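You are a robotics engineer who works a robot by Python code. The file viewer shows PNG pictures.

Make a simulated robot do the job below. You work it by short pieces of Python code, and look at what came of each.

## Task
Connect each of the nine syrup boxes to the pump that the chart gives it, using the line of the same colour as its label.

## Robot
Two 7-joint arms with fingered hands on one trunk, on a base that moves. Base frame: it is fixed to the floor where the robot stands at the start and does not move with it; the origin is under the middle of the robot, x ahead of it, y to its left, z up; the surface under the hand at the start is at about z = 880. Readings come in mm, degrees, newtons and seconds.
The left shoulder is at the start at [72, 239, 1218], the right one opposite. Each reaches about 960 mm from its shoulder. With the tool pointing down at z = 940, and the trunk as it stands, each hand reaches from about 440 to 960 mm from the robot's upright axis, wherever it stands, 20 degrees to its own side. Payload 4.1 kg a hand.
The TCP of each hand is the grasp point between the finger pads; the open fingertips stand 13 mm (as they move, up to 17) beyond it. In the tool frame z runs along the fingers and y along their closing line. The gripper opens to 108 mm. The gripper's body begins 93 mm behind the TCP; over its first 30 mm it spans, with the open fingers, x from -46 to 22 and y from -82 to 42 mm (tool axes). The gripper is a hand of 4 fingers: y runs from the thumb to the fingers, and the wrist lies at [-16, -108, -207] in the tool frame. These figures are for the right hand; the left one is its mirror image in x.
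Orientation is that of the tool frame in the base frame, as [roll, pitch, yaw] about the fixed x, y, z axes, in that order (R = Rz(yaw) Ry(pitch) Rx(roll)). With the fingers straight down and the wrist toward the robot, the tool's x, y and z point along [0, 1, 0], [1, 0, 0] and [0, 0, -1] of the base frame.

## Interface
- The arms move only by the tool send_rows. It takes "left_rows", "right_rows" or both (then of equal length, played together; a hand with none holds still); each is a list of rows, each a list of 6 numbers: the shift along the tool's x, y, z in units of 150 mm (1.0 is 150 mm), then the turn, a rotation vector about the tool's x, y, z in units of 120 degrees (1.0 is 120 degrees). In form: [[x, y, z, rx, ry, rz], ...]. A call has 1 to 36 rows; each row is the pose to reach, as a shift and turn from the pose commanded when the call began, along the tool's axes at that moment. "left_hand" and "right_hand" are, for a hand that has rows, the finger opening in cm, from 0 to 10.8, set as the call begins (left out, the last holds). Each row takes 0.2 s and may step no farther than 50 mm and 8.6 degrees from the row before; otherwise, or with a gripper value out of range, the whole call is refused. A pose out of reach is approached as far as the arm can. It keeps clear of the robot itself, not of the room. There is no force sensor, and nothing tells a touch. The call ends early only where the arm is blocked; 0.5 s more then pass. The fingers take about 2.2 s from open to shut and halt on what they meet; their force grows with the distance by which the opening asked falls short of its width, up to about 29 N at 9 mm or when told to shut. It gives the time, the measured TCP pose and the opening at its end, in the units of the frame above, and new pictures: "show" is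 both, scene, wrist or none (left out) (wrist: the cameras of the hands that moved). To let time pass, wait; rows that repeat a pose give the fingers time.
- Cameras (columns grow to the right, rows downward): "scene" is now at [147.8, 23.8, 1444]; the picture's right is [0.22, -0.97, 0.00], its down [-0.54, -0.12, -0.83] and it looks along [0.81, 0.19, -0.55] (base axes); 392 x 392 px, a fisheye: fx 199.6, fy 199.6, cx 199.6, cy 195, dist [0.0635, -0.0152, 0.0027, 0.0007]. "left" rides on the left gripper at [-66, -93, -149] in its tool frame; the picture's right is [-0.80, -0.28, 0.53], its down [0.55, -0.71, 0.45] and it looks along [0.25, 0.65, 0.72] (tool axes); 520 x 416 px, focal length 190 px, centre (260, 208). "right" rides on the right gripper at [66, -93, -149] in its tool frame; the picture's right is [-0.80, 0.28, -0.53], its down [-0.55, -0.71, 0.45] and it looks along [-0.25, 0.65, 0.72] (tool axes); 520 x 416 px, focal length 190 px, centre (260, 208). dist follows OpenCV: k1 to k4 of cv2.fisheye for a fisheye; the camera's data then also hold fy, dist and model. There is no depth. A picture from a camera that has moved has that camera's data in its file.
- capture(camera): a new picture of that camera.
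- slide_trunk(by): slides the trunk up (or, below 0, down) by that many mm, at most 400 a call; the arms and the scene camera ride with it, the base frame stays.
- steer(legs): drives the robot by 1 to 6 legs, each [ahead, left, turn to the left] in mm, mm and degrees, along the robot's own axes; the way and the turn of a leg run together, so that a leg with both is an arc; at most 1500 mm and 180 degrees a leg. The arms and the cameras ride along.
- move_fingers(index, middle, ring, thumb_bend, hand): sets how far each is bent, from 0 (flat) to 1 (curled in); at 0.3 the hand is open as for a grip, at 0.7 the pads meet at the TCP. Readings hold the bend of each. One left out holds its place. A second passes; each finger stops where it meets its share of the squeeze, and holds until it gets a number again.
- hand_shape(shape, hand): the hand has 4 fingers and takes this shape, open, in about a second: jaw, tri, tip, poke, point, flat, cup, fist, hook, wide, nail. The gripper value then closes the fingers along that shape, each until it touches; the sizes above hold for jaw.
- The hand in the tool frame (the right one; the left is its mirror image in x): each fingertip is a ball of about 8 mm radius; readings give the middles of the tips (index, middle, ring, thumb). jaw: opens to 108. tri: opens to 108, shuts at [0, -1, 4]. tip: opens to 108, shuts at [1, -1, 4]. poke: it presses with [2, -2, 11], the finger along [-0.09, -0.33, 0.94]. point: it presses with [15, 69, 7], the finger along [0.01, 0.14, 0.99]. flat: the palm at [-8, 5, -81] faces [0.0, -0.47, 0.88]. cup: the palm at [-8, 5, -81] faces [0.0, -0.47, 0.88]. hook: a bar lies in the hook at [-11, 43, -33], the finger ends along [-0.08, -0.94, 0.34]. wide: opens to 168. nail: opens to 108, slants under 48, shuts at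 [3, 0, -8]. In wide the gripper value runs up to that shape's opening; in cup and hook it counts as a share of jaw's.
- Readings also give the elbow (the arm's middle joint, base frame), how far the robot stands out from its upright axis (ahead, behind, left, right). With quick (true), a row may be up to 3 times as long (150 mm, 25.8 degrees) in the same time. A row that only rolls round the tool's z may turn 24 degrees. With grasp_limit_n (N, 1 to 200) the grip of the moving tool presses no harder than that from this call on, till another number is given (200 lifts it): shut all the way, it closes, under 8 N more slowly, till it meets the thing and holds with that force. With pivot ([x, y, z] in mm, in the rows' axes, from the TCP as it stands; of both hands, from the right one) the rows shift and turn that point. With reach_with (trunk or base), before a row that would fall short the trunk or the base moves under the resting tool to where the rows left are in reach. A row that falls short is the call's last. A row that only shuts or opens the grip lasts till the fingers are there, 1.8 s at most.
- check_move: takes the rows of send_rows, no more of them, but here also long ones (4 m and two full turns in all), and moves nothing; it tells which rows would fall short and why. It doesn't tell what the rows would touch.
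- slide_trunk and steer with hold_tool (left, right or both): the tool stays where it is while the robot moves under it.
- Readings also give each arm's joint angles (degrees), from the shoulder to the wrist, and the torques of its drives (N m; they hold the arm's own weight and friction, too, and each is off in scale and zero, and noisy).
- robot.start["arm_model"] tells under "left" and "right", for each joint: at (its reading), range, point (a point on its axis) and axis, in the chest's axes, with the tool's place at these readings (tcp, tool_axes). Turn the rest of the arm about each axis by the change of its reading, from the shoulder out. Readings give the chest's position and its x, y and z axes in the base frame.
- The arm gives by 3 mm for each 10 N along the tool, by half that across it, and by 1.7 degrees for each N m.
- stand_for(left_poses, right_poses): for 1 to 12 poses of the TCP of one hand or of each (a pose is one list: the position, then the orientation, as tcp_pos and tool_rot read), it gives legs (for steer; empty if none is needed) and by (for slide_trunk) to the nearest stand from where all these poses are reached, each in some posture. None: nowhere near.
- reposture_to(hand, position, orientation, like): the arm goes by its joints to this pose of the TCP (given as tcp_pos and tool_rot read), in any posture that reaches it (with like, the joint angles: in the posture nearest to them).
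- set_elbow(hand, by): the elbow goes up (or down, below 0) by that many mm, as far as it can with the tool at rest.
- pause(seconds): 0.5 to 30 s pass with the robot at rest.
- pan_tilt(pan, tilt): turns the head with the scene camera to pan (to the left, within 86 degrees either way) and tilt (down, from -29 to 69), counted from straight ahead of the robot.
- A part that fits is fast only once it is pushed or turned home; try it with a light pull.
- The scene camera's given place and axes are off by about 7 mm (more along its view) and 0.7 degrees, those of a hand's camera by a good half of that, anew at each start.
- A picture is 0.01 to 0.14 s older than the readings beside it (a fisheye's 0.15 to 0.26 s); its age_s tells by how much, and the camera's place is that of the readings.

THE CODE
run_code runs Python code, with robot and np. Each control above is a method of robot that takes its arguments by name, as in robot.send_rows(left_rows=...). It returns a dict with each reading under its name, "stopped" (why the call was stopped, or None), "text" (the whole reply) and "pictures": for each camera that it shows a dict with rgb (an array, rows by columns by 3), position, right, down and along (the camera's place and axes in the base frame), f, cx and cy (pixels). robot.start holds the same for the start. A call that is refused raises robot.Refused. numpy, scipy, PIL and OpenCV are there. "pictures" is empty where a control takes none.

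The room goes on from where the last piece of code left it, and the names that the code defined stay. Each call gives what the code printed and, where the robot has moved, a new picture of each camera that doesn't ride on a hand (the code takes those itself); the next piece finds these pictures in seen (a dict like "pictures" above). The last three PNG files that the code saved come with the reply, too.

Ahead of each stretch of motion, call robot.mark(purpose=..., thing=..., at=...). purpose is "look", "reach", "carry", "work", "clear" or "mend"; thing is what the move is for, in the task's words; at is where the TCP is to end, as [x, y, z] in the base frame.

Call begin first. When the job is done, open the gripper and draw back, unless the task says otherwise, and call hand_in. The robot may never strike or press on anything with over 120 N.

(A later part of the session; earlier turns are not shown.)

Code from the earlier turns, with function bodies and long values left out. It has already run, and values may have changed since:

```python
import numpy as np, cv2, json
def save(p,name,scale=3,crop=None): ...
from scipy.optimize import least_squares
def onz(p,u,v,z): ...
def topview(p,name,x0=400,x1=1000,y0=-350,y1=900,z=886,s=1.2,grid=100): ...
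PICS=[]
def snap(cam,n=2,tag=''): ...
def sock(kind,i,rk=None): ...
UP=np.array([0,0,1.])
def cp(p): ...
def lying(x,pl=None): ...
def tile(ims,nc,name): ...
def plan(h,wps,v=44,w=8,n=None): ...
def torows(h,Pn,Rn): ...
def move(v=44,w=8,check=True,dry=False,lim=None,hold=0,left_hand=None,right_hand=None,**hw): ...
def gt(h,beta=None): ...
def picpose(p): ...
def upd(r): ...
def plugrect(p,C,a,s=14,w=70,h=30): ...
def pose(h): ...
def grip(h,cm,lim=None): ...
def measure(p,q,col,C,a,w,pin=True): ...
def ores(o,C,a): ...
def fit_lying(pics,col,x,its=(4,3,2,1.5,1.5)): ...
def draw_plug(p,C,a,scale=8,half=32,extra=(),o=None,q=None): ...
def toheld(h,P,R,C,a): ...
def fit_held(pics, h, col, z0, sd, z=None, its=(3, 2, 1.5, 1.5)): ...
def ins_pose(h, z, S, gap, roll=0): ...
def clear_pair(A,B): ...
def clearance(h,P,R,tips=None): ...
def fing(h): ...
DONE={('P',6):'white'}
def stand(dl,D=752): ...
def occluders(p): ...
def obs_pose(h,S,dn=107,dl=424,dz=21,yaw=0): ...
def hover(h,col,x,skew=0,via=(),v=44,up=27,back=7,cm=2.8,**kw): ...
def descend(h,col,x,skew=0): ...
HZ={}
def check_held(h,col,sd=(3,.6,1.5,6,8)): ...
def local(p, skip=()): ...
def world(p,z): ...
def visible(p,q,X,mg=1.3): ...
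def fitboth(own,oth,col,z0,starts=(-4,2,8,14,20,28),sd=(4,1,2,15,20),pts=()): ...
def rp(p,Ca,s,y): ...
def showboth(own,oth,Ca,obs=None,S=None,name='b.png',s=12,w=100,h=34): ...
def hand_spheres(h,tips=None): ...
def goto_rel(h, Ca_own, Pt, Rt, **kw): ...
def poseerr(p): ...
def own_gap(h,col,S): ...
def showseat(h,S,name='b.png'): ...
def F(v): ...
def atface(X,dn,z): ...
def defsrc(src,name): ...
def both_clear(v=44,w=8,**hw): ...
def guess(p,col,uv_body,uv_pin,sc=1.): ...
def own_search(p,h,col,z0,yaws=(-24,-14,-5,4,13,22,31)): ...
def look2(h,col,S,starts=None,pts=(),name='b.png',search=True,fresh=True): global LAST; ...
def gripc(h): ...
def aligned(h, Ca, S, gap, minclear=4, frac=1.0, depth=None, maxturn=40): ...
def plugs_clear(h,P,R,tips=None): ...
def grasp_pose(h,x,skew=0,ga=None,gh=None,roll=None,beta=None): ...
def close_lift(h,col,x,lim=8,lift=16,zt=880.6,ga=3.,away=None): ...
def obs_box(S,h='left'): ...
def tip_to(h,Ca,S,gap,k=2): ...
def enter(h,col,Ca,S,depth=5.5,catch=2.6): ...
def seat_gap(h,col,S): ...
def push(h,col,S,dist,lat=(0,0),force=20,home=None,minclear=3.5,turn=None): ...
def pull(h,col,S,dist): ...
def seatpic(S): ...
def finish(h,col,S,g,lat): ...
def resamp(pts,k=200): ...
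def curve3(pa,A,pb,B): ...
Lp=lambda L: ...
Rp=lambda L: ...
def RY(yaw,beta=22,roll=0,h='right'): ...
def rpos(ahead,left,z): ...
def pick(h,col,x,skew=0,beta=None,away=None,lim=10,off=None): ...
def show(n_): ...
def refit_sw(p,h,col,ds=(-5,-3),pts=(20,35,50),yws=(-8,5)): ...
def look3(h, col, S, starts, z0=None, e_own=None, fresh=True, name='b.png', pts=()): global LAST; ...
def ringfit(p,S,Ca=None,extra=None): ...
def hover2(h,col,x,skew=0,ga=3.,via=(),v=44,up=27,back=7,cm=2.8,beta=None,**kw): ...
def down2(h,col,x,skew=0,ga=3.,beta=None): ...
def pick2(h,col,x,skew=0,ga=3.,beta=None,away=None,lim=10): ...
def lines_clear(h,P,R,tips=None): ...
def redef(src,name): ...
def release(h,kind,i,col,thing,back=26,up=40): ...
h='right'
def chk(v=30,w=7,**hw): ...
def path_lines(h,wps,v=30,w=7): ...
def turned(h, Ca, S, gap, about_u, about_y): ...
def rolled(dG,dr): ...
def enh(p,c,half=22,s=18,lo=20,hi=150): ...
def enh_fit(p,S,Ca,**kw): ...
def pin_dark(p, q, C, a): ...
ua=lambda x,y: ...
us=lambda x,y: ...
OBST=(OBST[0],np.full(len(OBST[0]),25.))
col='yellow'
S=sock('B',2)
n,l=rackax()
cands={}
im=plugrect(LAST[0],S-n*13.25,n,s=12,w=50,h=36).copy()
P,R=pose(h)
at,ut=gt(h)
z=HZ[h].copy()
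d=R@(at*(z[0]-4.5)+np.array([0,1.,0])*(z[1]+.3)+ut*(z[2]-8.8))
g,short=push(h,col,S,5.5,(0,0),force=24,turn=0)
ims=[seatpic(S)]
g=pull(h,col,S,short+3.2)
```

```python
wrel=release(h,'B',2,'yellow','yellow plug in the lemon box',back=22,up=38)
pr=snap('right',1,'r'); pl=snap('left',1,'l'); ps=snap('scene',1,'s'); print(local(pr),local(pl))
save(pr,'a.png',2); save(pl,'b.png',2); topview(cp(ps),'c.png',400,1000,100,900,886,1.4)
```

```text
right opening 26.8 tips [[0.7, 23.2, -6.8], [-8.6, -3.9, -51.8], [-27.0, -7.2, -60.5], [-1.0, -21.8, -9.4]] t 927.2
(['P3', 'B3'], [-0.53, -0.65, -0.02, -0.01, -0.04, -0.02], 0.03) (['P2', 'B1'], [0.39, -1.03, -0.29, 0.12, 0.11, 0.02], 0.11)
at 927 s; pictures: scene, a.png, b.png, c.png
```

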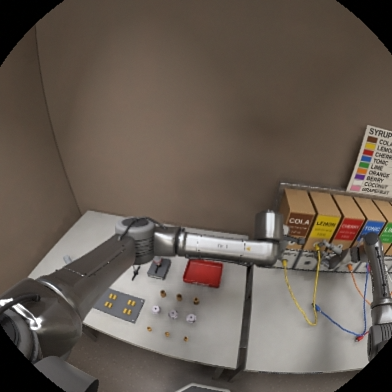

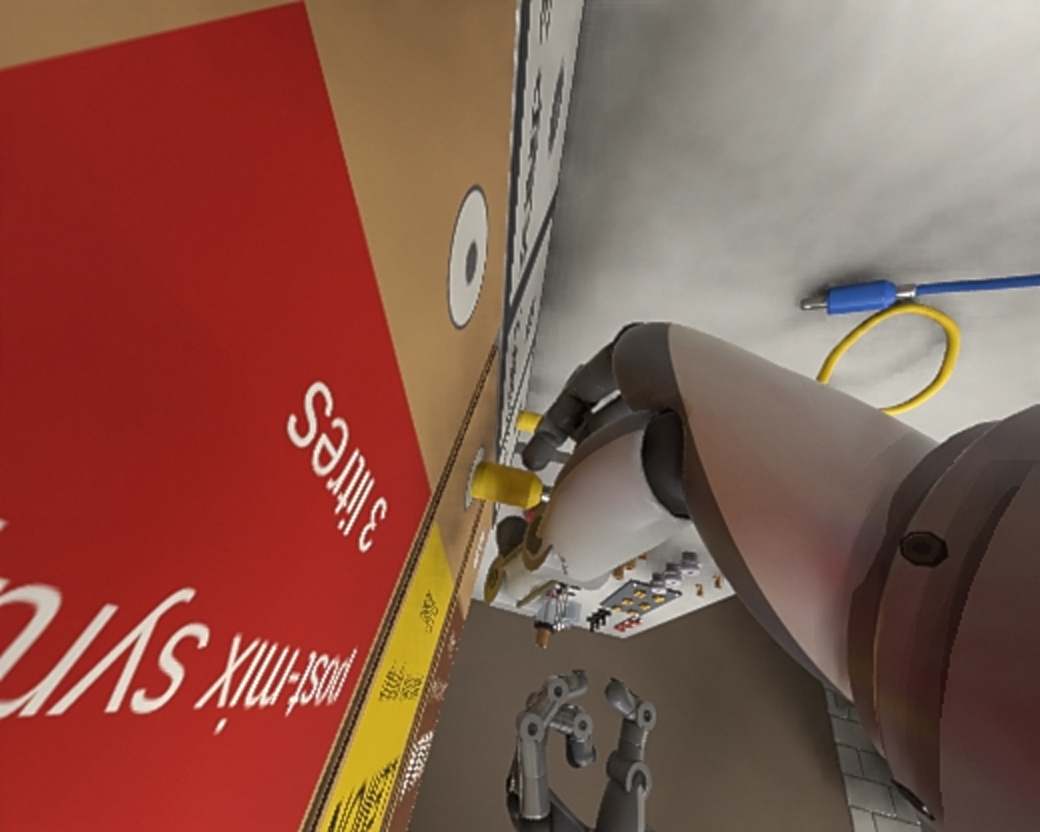

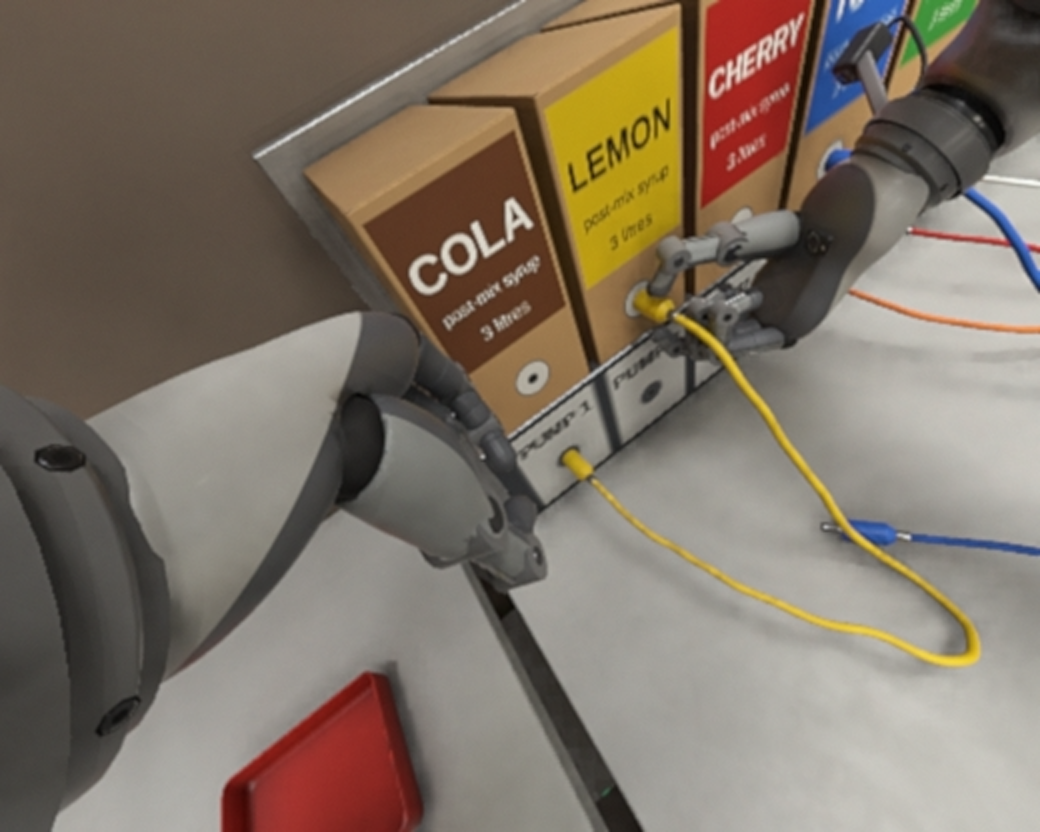

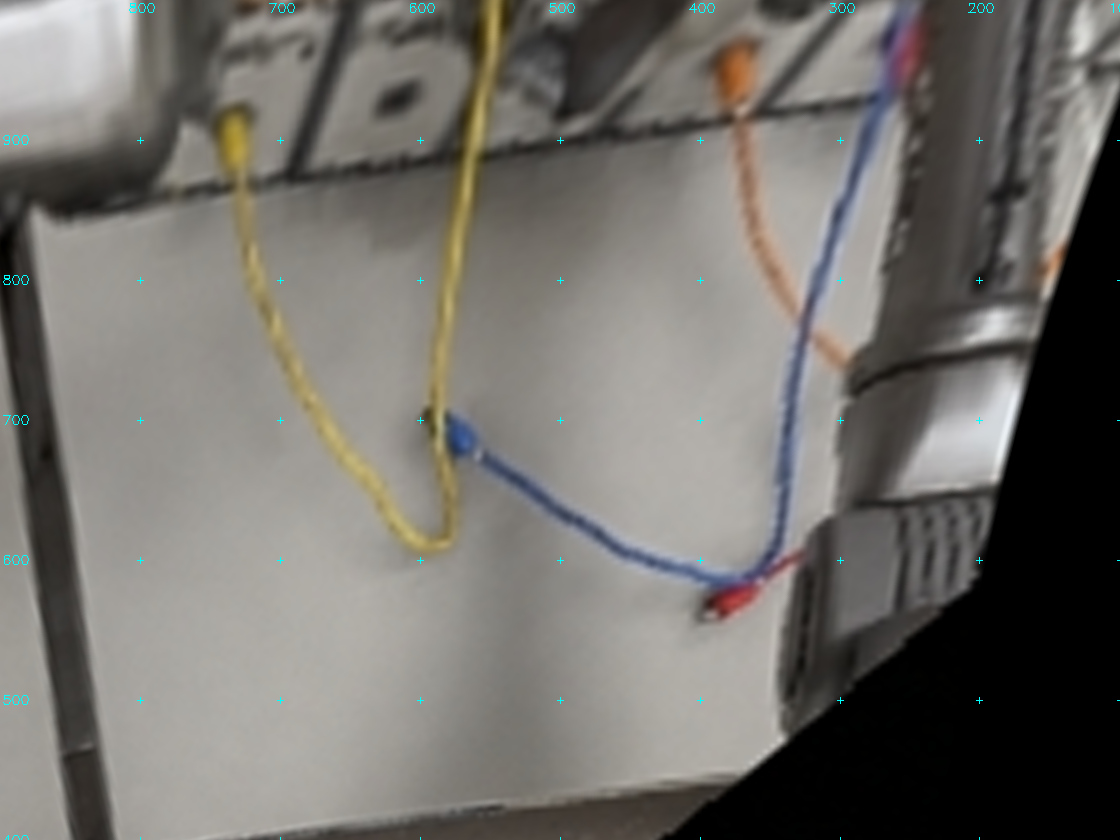

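```python
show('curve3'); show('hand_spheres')
x=guess(pr,'blue',(862,297),(812,303),2.)
save(ps,'a.png',6,crop=(260,230,392,360))
```

```text
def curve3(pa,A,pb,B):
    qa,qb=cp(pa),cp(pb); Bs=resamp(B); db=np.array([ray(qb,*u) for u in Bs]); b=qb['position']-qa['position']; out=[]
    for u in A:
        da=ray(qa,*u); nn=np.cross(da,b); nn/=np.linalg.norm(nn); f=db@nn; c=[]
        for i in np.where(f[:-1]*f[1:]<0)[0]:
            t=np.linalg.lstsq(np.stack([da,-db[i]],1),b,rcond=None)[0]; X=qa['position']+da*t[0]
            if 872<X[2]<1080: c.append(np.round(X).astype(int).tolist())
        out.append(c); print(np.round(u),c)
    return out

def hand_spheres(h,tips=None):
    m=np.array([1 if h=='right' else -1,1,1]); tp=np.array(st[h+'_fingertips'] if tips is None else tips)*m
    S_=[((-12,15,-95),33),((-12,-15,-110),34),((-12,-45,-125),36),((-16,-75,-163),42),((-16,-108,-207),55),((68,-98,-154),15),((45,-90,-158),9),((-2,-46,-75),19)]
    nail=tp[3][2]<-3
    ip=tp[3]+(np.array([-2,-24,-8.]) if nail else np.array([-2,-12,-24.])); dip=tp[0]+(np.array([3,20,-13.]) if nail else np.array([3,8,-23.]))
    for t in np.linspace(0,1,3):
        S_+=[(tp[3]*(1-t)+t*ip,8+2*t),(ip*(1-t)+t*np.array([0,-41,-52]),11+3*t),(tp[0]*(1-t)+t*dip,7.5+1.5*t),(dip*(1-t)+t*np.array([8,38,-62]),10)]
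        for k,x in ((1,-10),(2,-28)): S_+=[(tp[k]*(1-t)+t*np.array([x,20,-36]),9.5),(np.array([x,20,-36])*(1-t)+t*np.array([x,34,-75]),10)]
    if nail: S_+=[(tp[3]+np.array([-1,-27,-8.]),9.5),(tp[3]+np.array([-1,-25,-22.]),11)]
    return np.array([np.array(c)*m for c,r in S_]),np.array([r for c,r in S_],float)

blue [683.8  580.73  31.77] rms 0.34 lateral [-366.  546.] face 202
at 927 s; pictures: a.png
```

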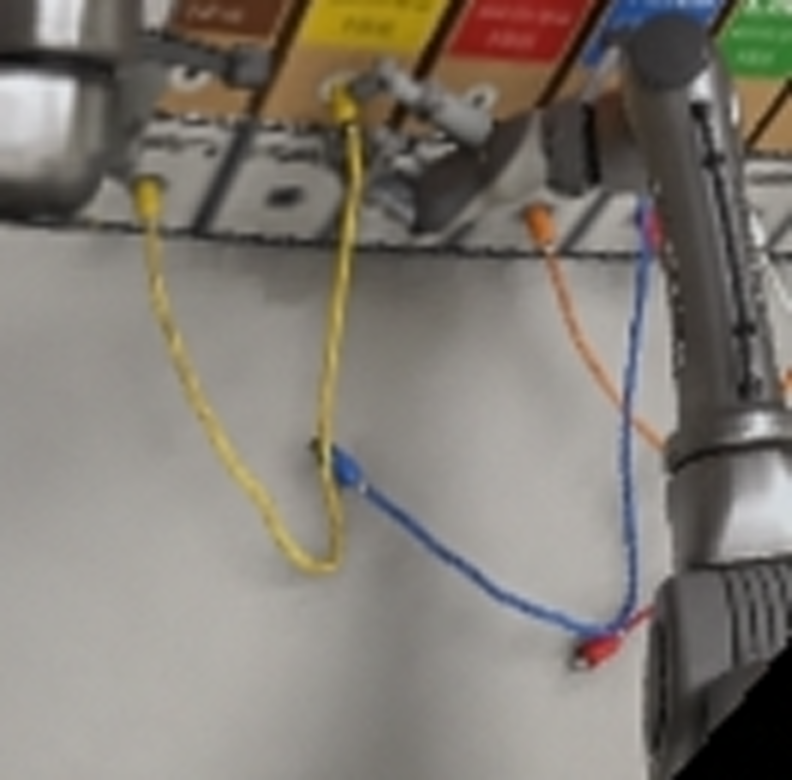

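```python
A_=np.array([(700,332),(725,358),(755,400),(790,448),(820,490),(848,530),(885,560),(925,588),(960,617),(975,645),(960,660),(925,655),(870,632),(820,622),(760,596),(700,565),(640,528)])/2.
B_=np.array([(345,110),(355,150),(357,190),(345,270),(333,350),(325,430),(330,480),(337,530),(333,565),(315,571),(290,545),(255,495),(215,440),(180,360),(158,290),(150,225)])/6.+[260,230]
Y3=curve3(pl,A_,ps,B_)
```

```text
[350. 166.] [[828, 624, 1047]]
[362. 179.] [[806, 619, 1032]]
[378. 200.] [[776, 618, 1010]]
[395. 224.] [[743, 616, 983]]
[410. 245.] [[715, 612, 956]]
[424. 265.] []
[442. 280.] []
[462. 294.] []
[480. 308.] [[617, 576, 875]]
[488. 322.] [[603, 592, 890]]
[480. 330.] [[604, 617, 912]]
[462. 328.] [[615, 636, 924]]
[435. 316.] [[637, 647, 916]]
[410. 311.] [[654, 670, 924]]
[380. 298.] [[684, 690, 925]]
[350. 282.] [[718, 714, 940]]
[320. 264.] [[761, 735, 952]]
at 927 s; pictures: none, as the robot has not moved
```

```python
h='right'; col='blue'; S=sock('P',2)
print([np.round(onz(cp(pr),u/2,v/2,z_)) for u,v,z_ in ((1038,280,884),(917,290,887),(862,297,889),(812,303,889))])
print([np.round(onz(cp(pl),u/2,v/2,z_)) for u,v,z_ in ((1038,550,884),(912,538,887),(870,532,889),(826,527,889))])
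x2,e,obs=fit_lying([pr,pl],col,x); print(x2,e)
YA=np.array([[860,633,1058],[828,624,1047],[806,619,1032],[776,618,1010],[743,616,983],[715,612,956],[688,606,926],[660,598,902],[630,585,888],[603,592,890],[604,617,912],[615,636,924],[637,647,916],[654,670,924],[684,690,925],[718,714,940]],float)
def dense(A,step=5):
    s=np.r_[0,np.cumsum(np.linalg.norm(np.diff(A,axis=0),axis=1))]; t=np.arange(0,s[-1],step); return np.stack([np.interp(t,s,A[:,k]) for k in range(3)],1)
def path_curve(h,wps,A,v=30,w=7):
    Pn,Rn=plan(h,wps,v,w); D=dense(A); c,r=hand_spheres(h)
    return [int(clear_pair((P_+c@R_.T,r),(D,np.full(len(D),2.5)))) for P_,R_ in zip(Pn,Rn)]
x=x2
Pg,Rg=grasp_pose(h,x,-4,ga=3); a=lying(x)[1]; rt=np.array([a[1],-a[0],0])
Ph=Pg+rt*40+UP*27
wr=wrel+[(np.array([775,545,1010.]),RY(15,22,60)),(Ph+np.array([12,-8,25.]),RY(x[2]-6,22,14)),(Ph,Rg)]
Po,Ro=obs_pose('left',S); wl=[(Po,Ro)]
print(Ph,chk(30,7,right=wr,left=wl)); both_clear(30,7,right=wr,left=wl); print(path_lines(h,wr),path_curve(h,wr,YA))
```

```text
[array([607., 543., 884.]), array([657., 567., 887.]), array([681., 580., 889.]), array([703., 594., 889.])]
[array([624., 502., 884.]), array([667., 557., 887.]), array([685., 577., 889.]), array([703., 598., 889.])]
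[684.82 581.07  32.33] 0.6215090946508576
Traceback (most recent call last):
  File "code271", line 16, in <module>
    print(Ph,chk(30,7,right=wr,left=wl)); both_clear(30,7,right=wr,left=wl); print(path_lines(h,wr),path_curve(h,wr,YA))
             ~~~^^^^^^^^^^^^^^^^^^^^^^^
  File "code209", line 3, in chk
    pl={h:plan(h,wps,v,w) for h,wps in hw.items()}; n_=max(len(p[0]) for p in pl.values())
          ~~~~^^^^^^^^^^^
  File "code12", line 29, in plan
    P0,Rr=pose(h); return timing(*dense(P0,Rr,wps),v,w,n)
                                  ~~~~~^^^^^^^^^^^
TypeError: dense() takes from 1 to 2 positional arguments but 3 were given
at 927 s; pictures: none, as the robot has not moved
```

```python
densecurve=dense
import linecache
src=''.join(linecache.getlines('code12'))
i0=src.index('def dense('); i1=src.index('def timing(')
exec(src[i0:i1],globals())
def path_curve(h,wps,A,v=30,w=7):
    Pn,Rn=plan(h,wps,v,w); D=densecurve(A); c,r=hand_spheres(h)
    return [int(clear_pair((P_+c@R_.T,r),(D,np.full(len(D),2.5)))) for P_,R_ in zip(Pn,Rn)]
x=np.array([684.8,578.5,42.])
Pg,Rg=grasp_pose(h,x,-4,ga=3); a=lying(x)[1]; rt=np.array([a[1],-a[0],0])
Ph=Pg+rt*40+UP*27
wr=wrel+[(np.array([775,545,1010.]),RY(15,22,60)),(Ph+np.array([12,-8,25.]),RY(x[2]-6,22,14)),(Ph,Rg)]
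Po,Ro=obs_pose('left',S); wl=[(Po,Ro)]
print(Ph,chk(30,7,right=wr,left=wl)); both_clear(30,7,right=wr,left=wl); print(path_lines(h,wr),path_curve(h,wr,YA))
print(Po,OBST)
```

```text
[709.46 546.62 906.6 ] 18 rows: every row is in reach
arms, rack, table, plugs: [[183, 216, 237, 255, 274, 294, 315, 330, 342, 354, 356, 357, 357, 357, 357, 357, 357, 357], [15, 31, 39, 48, 57, 68, 79, 89, 99, 110, 122, 127, 132, 137, 143, 148, 154, 156], [126, 124, 117, 110, 105, 99, 94, 89, 83, 77, 71, 66, 60, 52, 43, 36, 28, 25], [10, 31, 40, 51, 64, 78, 90, 96, 101, 108, 115, 123, 129, 134, 139, 146, 154, 157]]
{'B2': 12.8, 'B4': 36.8} [3, 21, 31, 41, 46, 53, 60, 62, 58, 54, 49, 45, 40, 36, 31, 24, 15, 12]
[ 718.01 1043.67  960.38] (array([[ 683.59, 1281.03,  900.  ],
       [ 683.59, 1281.03,  925.  ],
       [ 683.59, 1281.03,  950.  ],
       [ 683.59, 1281.03,  975.  ],
       [ 683.59, 1281.03, 1000.  ],
       [ 683.59, 1281.03, 1025.  ],
       [ 683.59, 1281.03, 1030.02]]), array([25., 25., 25., 25., 25., 25., 25.]))
at 927 s; pictures: scene
```

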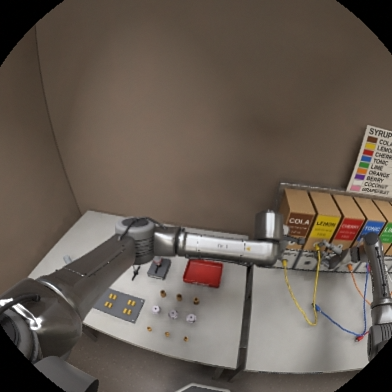

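```python
robot.mark(purpose='reach',thing="blue line's free plug",at=F(Pg))
move(right=wr,left=wl,v=30,w=7,right_hand=2.7)
pr=snap('right',1,'over blue'); pl=snap('left',1,'l'); ps=snap('scene',1,'s'); print(local(pr),local(pl))
x2,e,obs=fit_lying([pr],col,x); print(x2,e)
save(pr,'a.png',2); save(pl,'b.png',2); tile([draw_plug(pr,*lying(x2),8,45,o=obs[0])],1,'c.png')
```

```text
right at [709.66 546.04 905.93] off [ 0.21 -0.58 -0.67] 0.3 deg open 26.6 q [ -2  37 -26  99 -12 -55 115] elbow z 1113.4
left at [ 719.83 1040.88  960.84] off [ 1.81 -2.79  0.46] 0.4 deg open 16.9 q [ 46  43 -77  98  22 -40  78] elbow z 1243.1
(['P3'], [-0.27, 0.02, -0.08, 0.0, -0.04, -0.01], 0.02) (['P2', 'P3'], [0.22, 0.07, -0.06, -0.02, 0.02, 0.04], 0.05)
[687.09 580.97  46.25] 0.39144181063323374
at 932 s; pictures: scene, a.png, b.png, c.png
```

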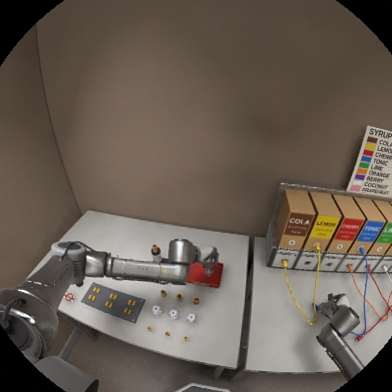

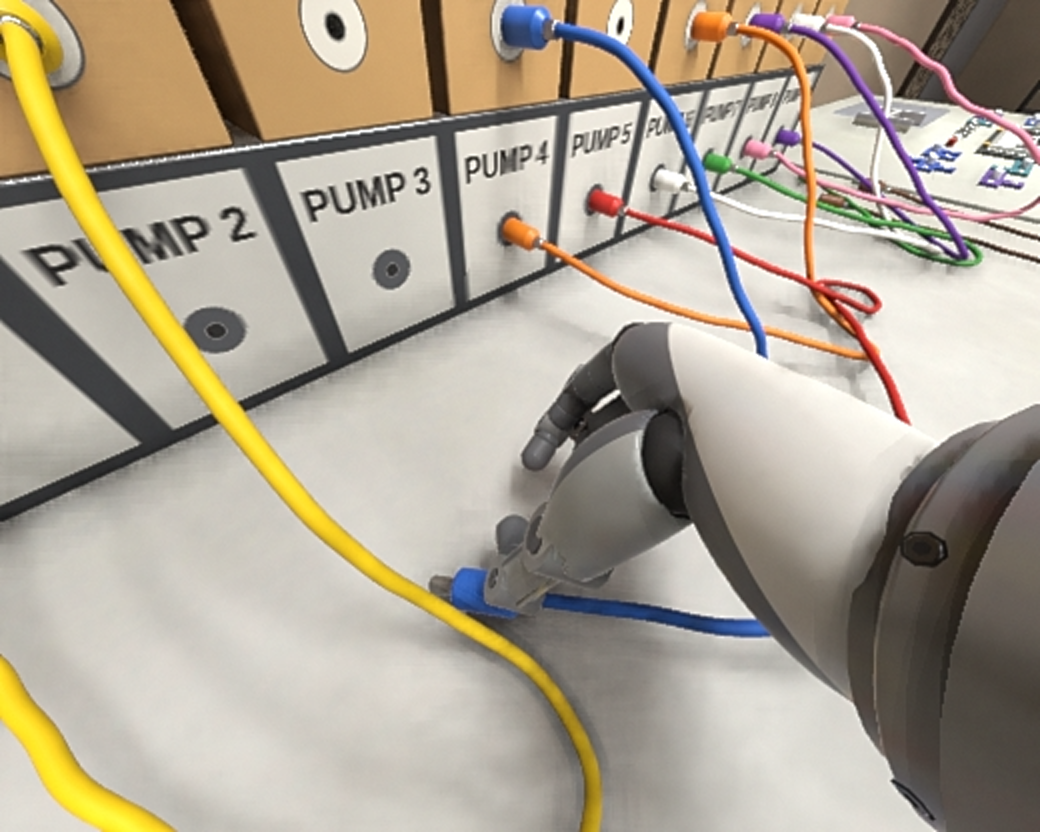

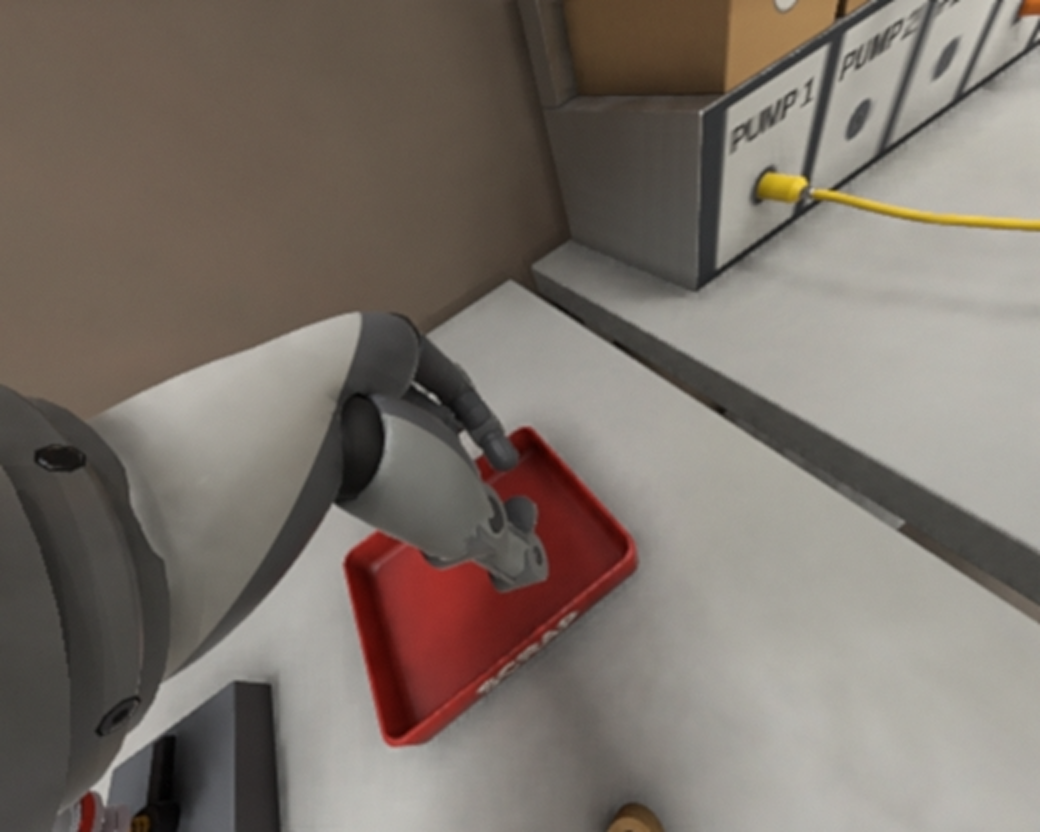

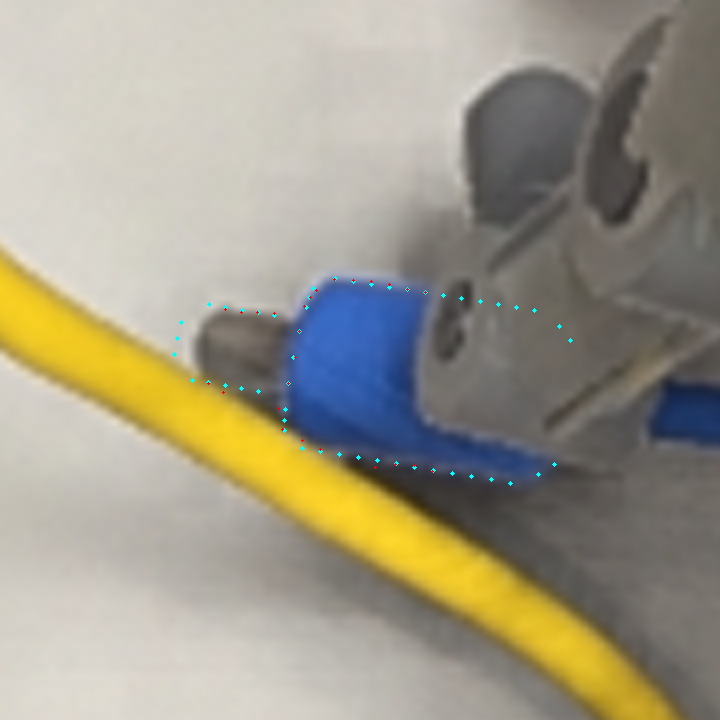

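```python
plo=[p_ for p_ in PICS if p_['tag']=='l'][-2]
Ar=np.array([(100,225),(170,335),(240,425),(310,515),(370,568),(420,600),(470,628),(520,660),(560,705),(585,755),(593,810)])/2.
Y3=curve3(pr,Ar,plo,A_)
print([np.round(onz(cp(pr),u,v,883)).astype(int).tolist() for u,v in Ar[5:]])
```

```text
[ 50. 112.] [[771, 631, 1031]]
[ 85. 168.] [[748, 629, 1012]]
[120. 212.] [[730, 625, 992]]
[155. 258.] [[710, 621, 970]]
[185. 284.] [[698, 615, 946]]
[210. 300.] [[688, 606, 923]]
[235. 314.] [[675, 594, 901]]
[260. 330.] [[657, 582, 881]]
[280. 352.] [[635, 578, 878]]
[292. 378.] [[619, 580, 883]]
[296. 405.] [[608, 589, 895]]
[[703, 606, 883], [679, 593, 883], [657, 582, 883], [635, 578, 883], [619, 580, 883], [606, 587, 883]]
at 932 s; pictures: none, as the robot has not moved
```

```python
x=np.array([686.3,580.2,46.]); sk=-5
Pg,Rg=grasp_pose(h,x,sk,ga=3); a=lying(x)[1]; rt=np.array([a[1],-a[0],0])
W0=Pg+a*8+rt*32+UP*22.5; W1=Pg+a*8-rt*3+UP*21.5
move(right=[(W0,Rg),(W1,Rg)],v=13,w=4)
pr=snap('right',1,'over blue'); x2,e,obs=fit_lying([pr],col,x); print(x2,e)
save(pr,'a.png',4,crop=(160,200,360,370)); tile([draw_plug(pr,*lying(x2),8,45,o=obs[0])],1,'c.png')
```

```text
right at [687.85 585.25 899.79] off [ 0.08 -0.46 -1.31] 0.3 deg open 26.5 q [ -3  35 -29 102 -15 -56 115] elbow z 1103.5
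[687.14 582.02  51.12] 0.47612612247395797
at 933 s; pictures: scene, a.png, c.png
```

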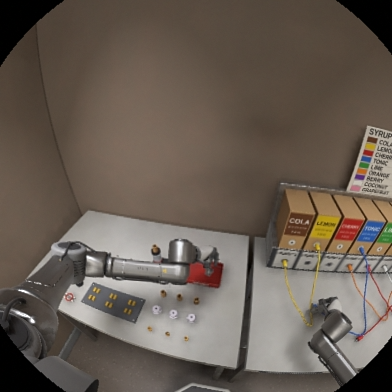

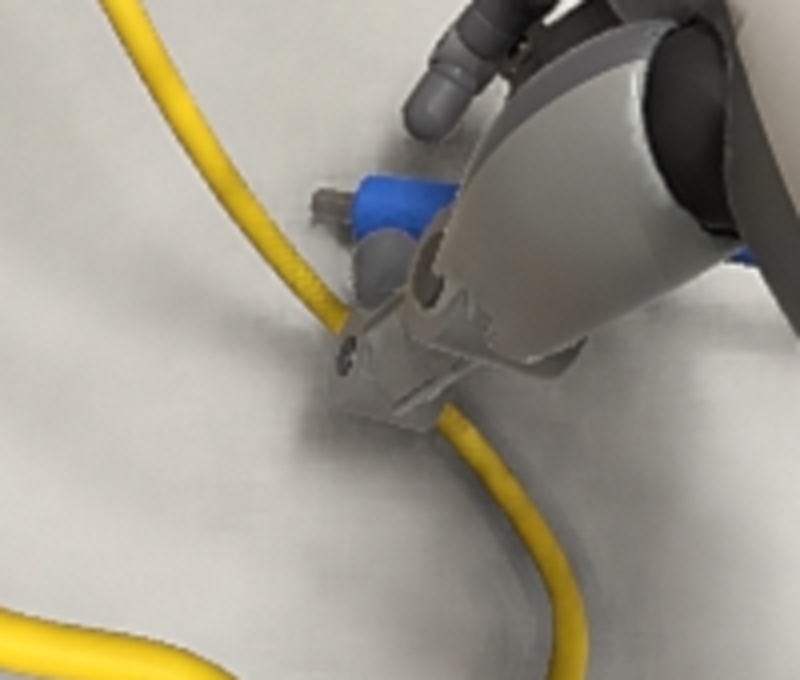

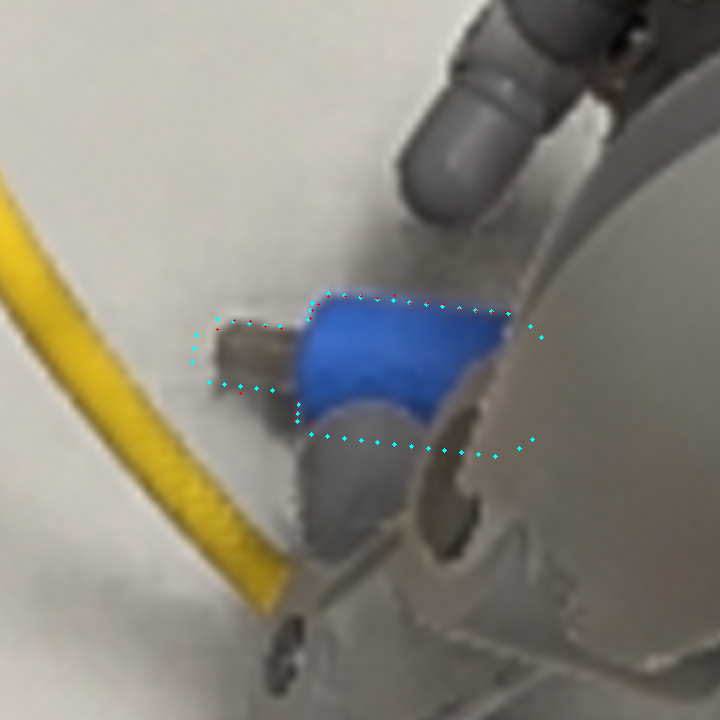

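```python
pr_b2=[p_ for p_ in PICS if p_['tag']=='r'][-1]; pr_h=[p_ for p_ in PICS if p_['tag']=='over blue'][-2]
def W5(v):
    y,p=np.radians(v[3]),np.radians(v[4]); return np.array(v[:3]),np.array([np.cos(y)*np.cos(p),np.sin(y)*np.cos(p),np.sin(p)])
def fit5(pics,col,v,its=(4,3,2,1.5,1.5)):
    v=np.array(v,float); qs=[cp(p) for p in pics]
    for w in its:
        obs=[measure(p,q,col,*W5(v),w,pin=w<2.5) for p,q in zip(pics,qs)]; vp=v.copy()
        s=least_squares(lambda v:np.concatenate([ores(o,*W5(v)) for o in obs]+[(v-vp)*[.05,.05,.05,.02,.02]]),v,loss='soft_l1',f_scale=.3); v=s.x
    return v,float(np.sqrt((s.fun**2).sum()/sum((o['W']**2).sum() for o in obs))),obs
pics=[pr_b2,pr_h,pr,plo]
for p0 in (0,-15):
    v5,e,obs=fit5(pics,col,[686,580,890,44,p0]); print(v5,e)
tile([draw_plug(p_,*W5(v5),8,30,o=o_) for p_,o_ in zip(pics,obs)],4,'a.png')
```

```text
[686.3  580.76 890.62  42.38 -13.66] 0.5296912141938698
[686.3  580.76 890.62  42.39 -13.66] 0.529483139152317
at 933 s; pictures: a.png
```

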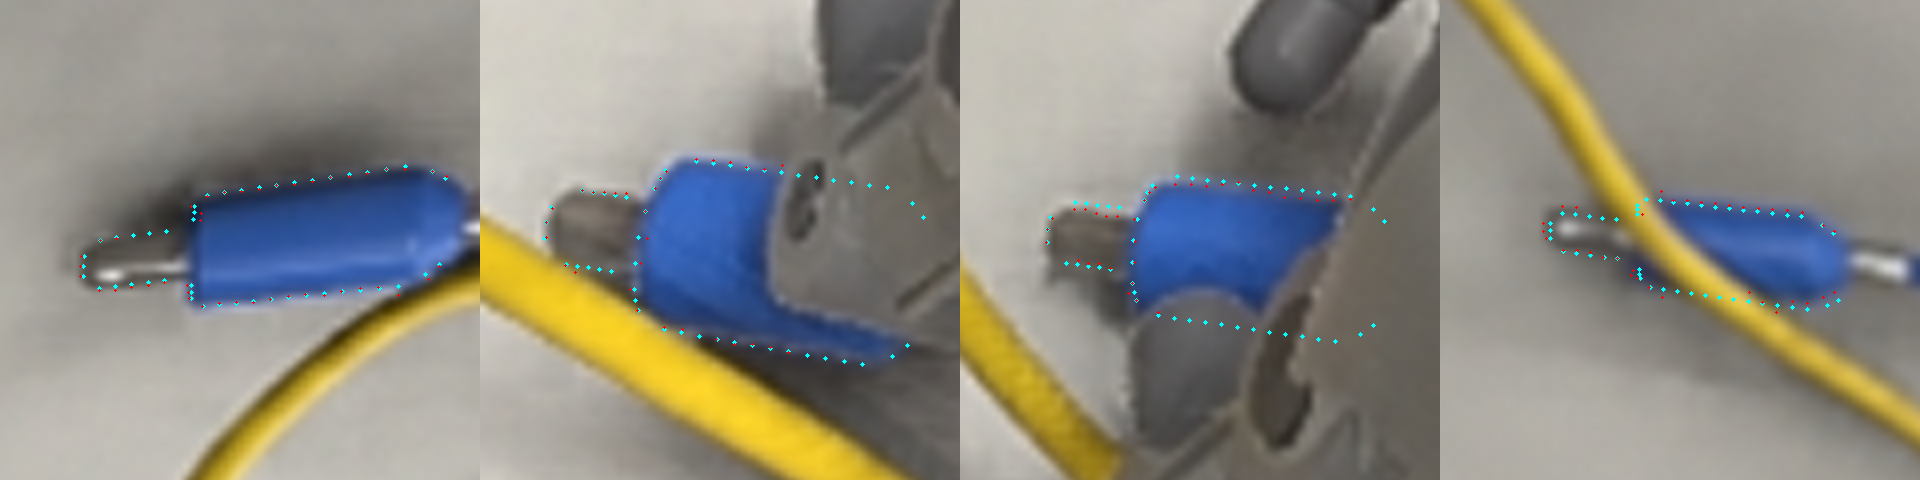

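```python
x=np.array([v5[0],v5[1],v5[3]])
Pg,Rg=grasp_pose(h,x,0,ga=3); a=lying(x)[1]; rt=np.array([a[1],-a[0],0]); Pg=Pg+UP*3.3
move(right=[(Pg+a*2-rt*1.5+UP*6,Rg),(Pg,Rg)],v=8,w=4)
pr=snap('right',1,'at blue'); z_pre=toheld(h,*pose(h),*W5(v5))
zg,e,obs,Ca=fit_held([pr],h,col,z_pre,np.array([2,2,1.5,4,4]),its=(4,3,2,1.5,1.5)); print(z_pre,zg,e,fing(h))
save(pr,'a.png',4,crop=(160,200,360,370)); tile([draw_plug(pr,*Ca,8,45,o=obs[0],q=obs[0]['q'])],1,'c.png')
```

```text
right at [684.21 577.4  883.81] off [ 0.13 -1.34  0.91] 0.5 deg open 26.5 q [ -4  36 -29  99 -14 -51 114] elbow z 1104.7
[  3.81  -1.12   6.8    0.32 -13.63] [ 2.06 -0.91  3.19 -1.54 -3.27] 0.3242441948200977 t 934.3 open 26.5 idx [0.7, 23.2, -6.8] th [-1.0, -21.8, -9.4] mid z -51.1
at 934 s; pictures: scene, a.png, c.png
```

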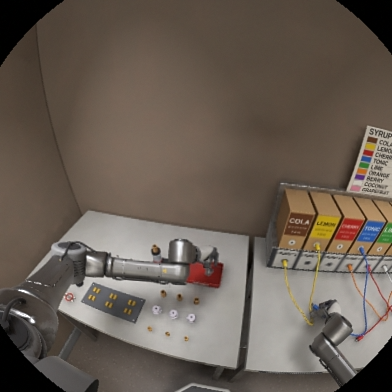

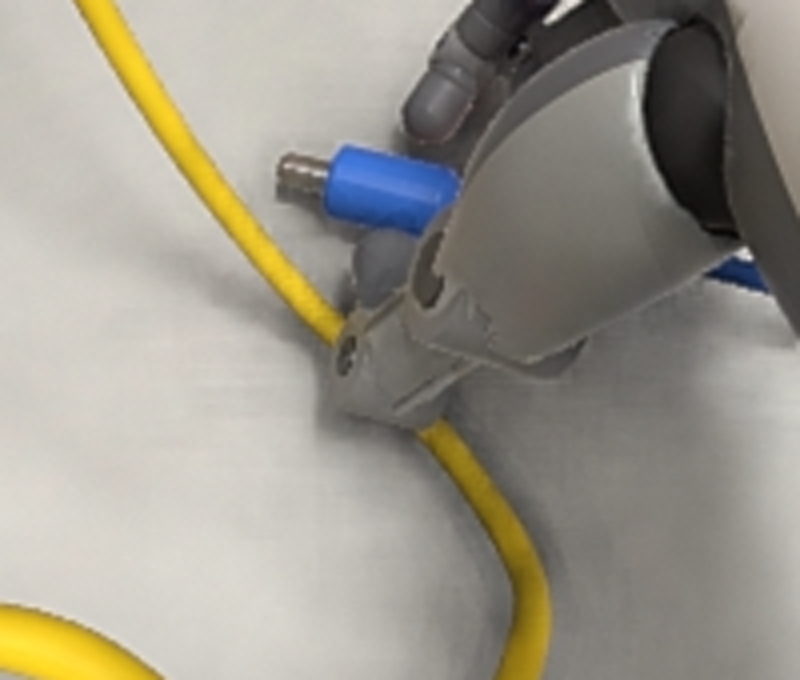

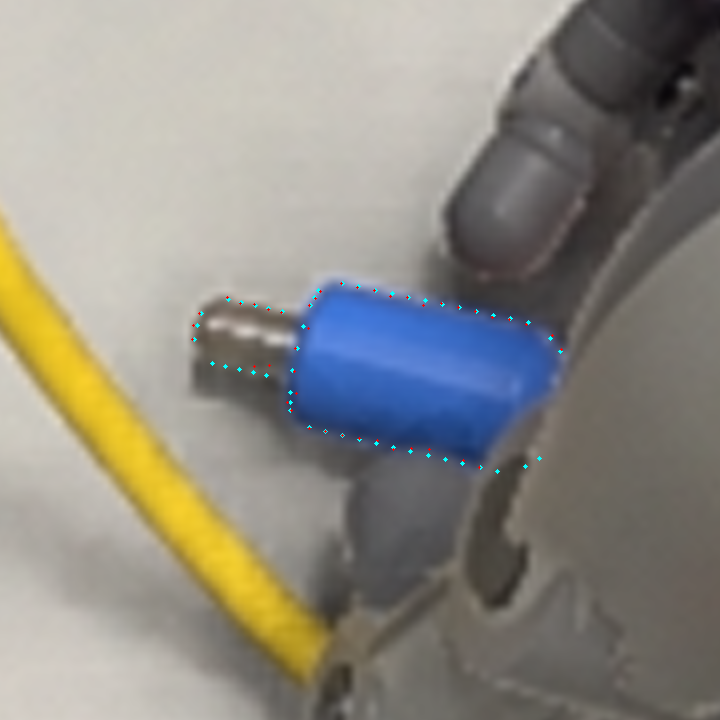

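```python
x2,e,obs=fit_lying([pr],col,x); print(x2,e,toheld(h,*pose(h),*lying(x2)))
ims=close_lift(h,col,x2,away=rt*14,lim=10,ga=3,lift=18); tile(ims,2,'a.png'); save(PICS[-1],'b.png',2)
```

```text
[683.94 580.04  45.75] 0.3717903783340684 [ 1.58 -2.17  5.38 -3.15  0.01]
[681.8  580.09 882.4 ] t 936.0 open 10.7 idx [2.5, 13.4, -7.1] th [0.6, -14.9, -8.6] mid z -57.8
lay [ 1.52  1.44  6.82 -3.03  0.09] gripped [ 2.02  0.8   5.79 -0.16 -0.36] 0.43
BAD GRIP
at 936 s; pictures: scene, a.png, b.png
```

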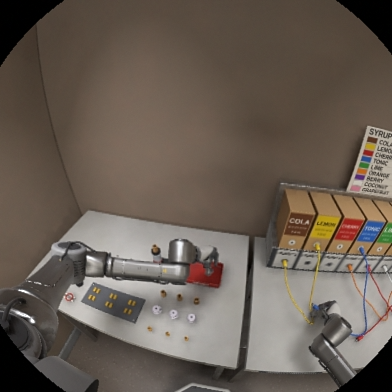

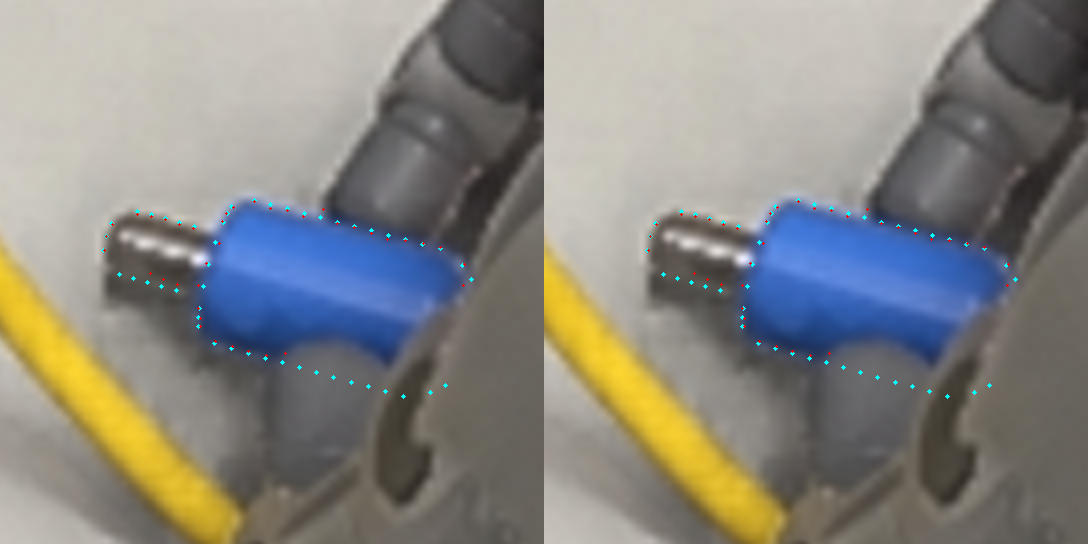

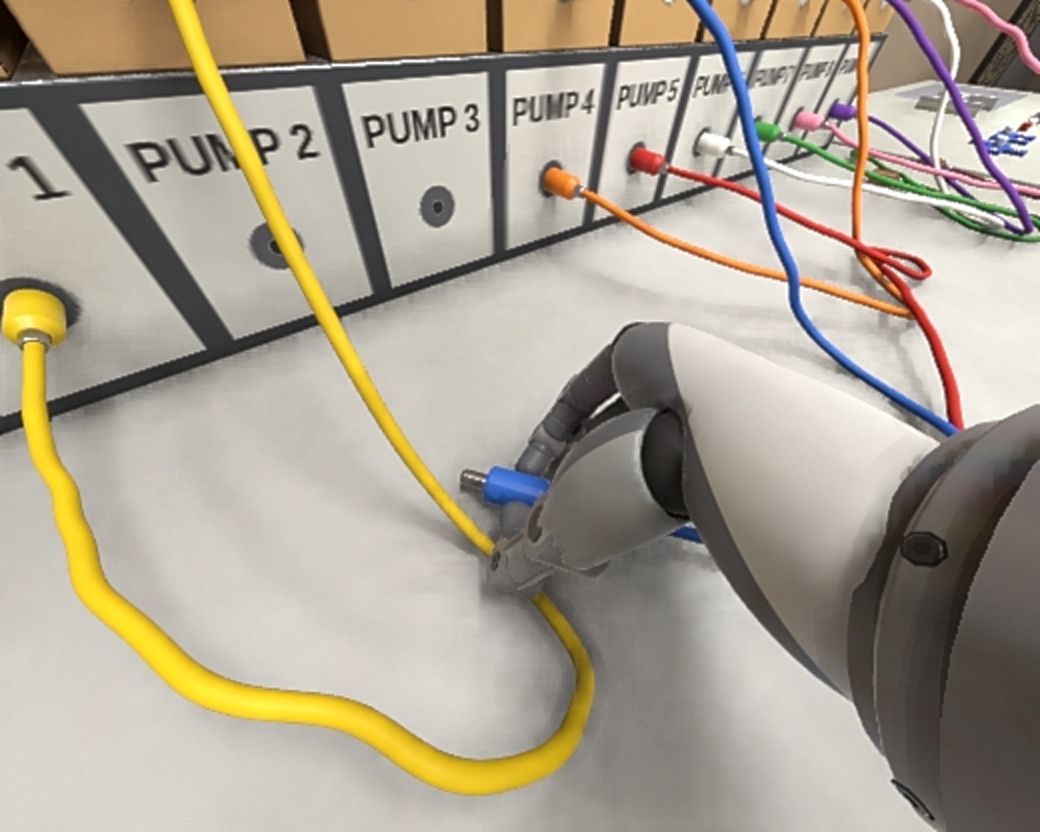

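```python
robot.mark(purpose='mend',thing="grip on the blue line's plug",at=F(pose(h)[0]-UP*2))
grip(h,2.3)
P_,R_=pose(h); Pd=P_-a*1.5+rt*.8; Pd[2]=879.3
upd(robot.send_rows(right_rows=torows(h,[Pd]*2,[R_]*2))); print(pose(h)[0],fing(h))
pr=snap('right',1,'at blue'); x2,e,obs=fit_lying([pr],col,x2); print(x2,e,toheld(h,*pose(h),*lying(x2)))
ims=close_lift(h,col,x2,away=rt*14,lim=10,ga=3,lift=18,zt=880.2); tile(ims,2,'a.png'); save(PICS[-1],'b.png',2)
```

```text
right opening 24.6 tips [[1.7, 20.0, -7.1], [-8.7, -5.3, -51.0], [-27.1, -7.7, -59.7], [0.1, -21.2, -8.6]] t 937.2
[682.75 578.56 881.7 ] t 938.6 open 23.4 idx [1.9, 19.3, -8.0] th [-0.3, -20.0, -8.6] mid z -51.0
[685.03 580.43  43.16] 0.38955357032722443 [ 2.95  0.11  7.5  -0.54 -0.03]
[682.64 578.12 880.38] t 940.4 open 16.1 idx [3.3, 13.1, -8.5] th [1.9, -16.6, -9.2] mid z -58.1
lay [ 3.33 -0.17  8.82 -0.63 -0.04] gripped [ 2.99 -1.09  8.   -0.6  -0.26] 0.29
right at [691.77 567.7  895.65] off [-0.3  -0.08 -2.73] 0.1 deg open 12.4 q [ -3  38 -29 100 -12 -52 114] elbow z 1118.0
t 942.0 open 12.4 idx [3.1, 13.6, -5.8] th [1.6, -16.2, -9.3] mid z -62.0
lifted [ 3.26 -0.66  7.33 -0.71 -3.74] 0.37
at 942 s; pictures: scene, a.png, b.png
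```

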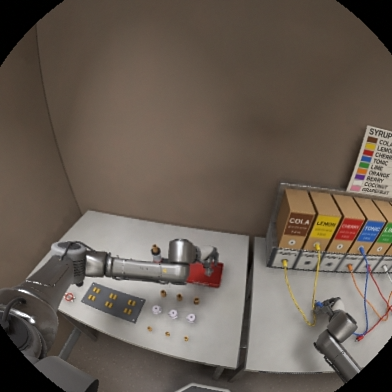

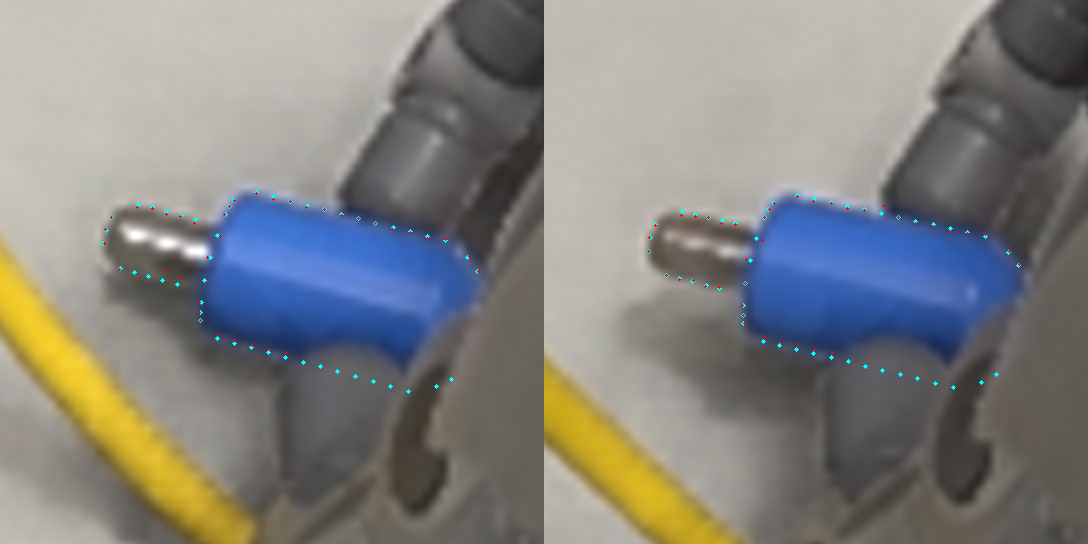

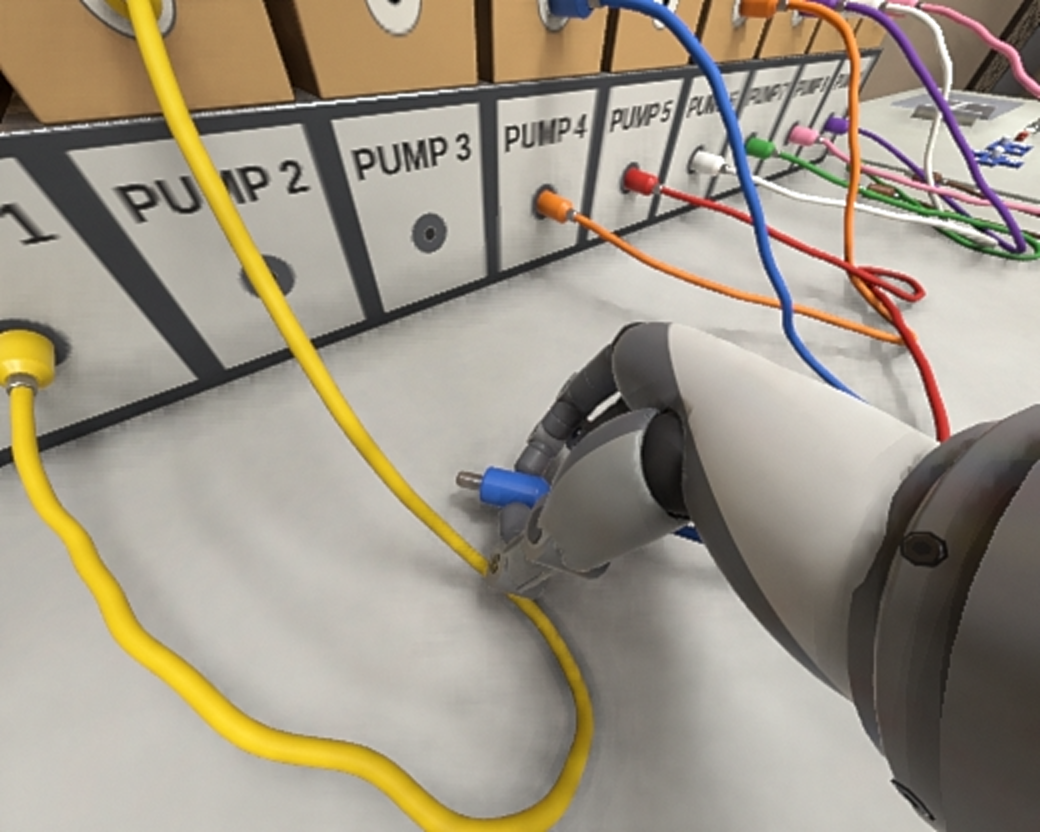

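```python
zi=HZ[h].copy(); zi[3]=-2; zi[4]=-3
for roll in (40,48,55,62):
    Pi,Ri=ins_pose(h,zi,S,15,roll); Ph_=Pi+n*30; c_,r_=hand_spheres(h); D_=densecurve(YA)
    print(roll,Pi,clearance(h,Pi,Ri),clearance(h,Ph_,Ri),lines_clear(h,Ph_,Ri),plugs_clear(h,Ph_,Ri),int(clear_pair((Pi+c_@Ri.T,r_),(D_,np.full(len(D_),2.5)))))
roll=52
Pi,Ri=ins_pose(h,zi,S,15,roll)
wr=[(np.array([735,545,922.]),RY(32,22,20)),(np.array([800,565,941.]),RY(14,24,roll-4)),(Pi-n*8-l*22,Ri),(Pi,Ri)]
print(chk(26,7,right=wr)); both_clear(26,7,right=wr); print(path_lines(h,wr),path_curve(h,wr,YA,26,7))
```

```text
40 [834.56 635.91 933.29] (np.float64(39.3), np.float64(36.3)) (np.float64(9.3), np.float64(36.3)) {'B2': -17.3} {'B2': 23.0} -8
48 [834.46 636.71 933.96] (np.float64(39.3), np.float64(31.8)) (np.float64(9.3), np.float64(31.8)) {'B2': -4.4} {'B2': 29.9} -10
55 [834.37 637.32 934.64] (np.float64(39.3), np.float64(28.1)) (np.float64(9.3), np.float64(28.1)) {'B2': 7.0} {'B2': 33.9} -6
62 [834.3  637.85 935.38] (np.float64(39.3), np.float64(24.8)) (np.float64(9.3), np.float64(24.8)) {'B2': 18.3} {'B2': 39.0} 1
13 rows: every row is in reach
arms, rack, table, plugs: [[357, 357, 357, 357, 357, 357, 357, 357, 357, 357, 357, 357, 357], [164, 153, 142, 131, 120, 109, 96, 81, 69, 66, 53, 42, 39], [18, 24, 30, 36, 39, 39, 39, 39, 39, 35, 31, 30, 30], [181, 163, 143, 123, 115, 112, 105, 99, 90, 79, 66, 52, 48]]
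{'B2': 3.4} [1, 9, 18, 26, 27, 28, 30, 32, 33, 28, 16, -4, -8]
at 942 s; pictures: scene
```

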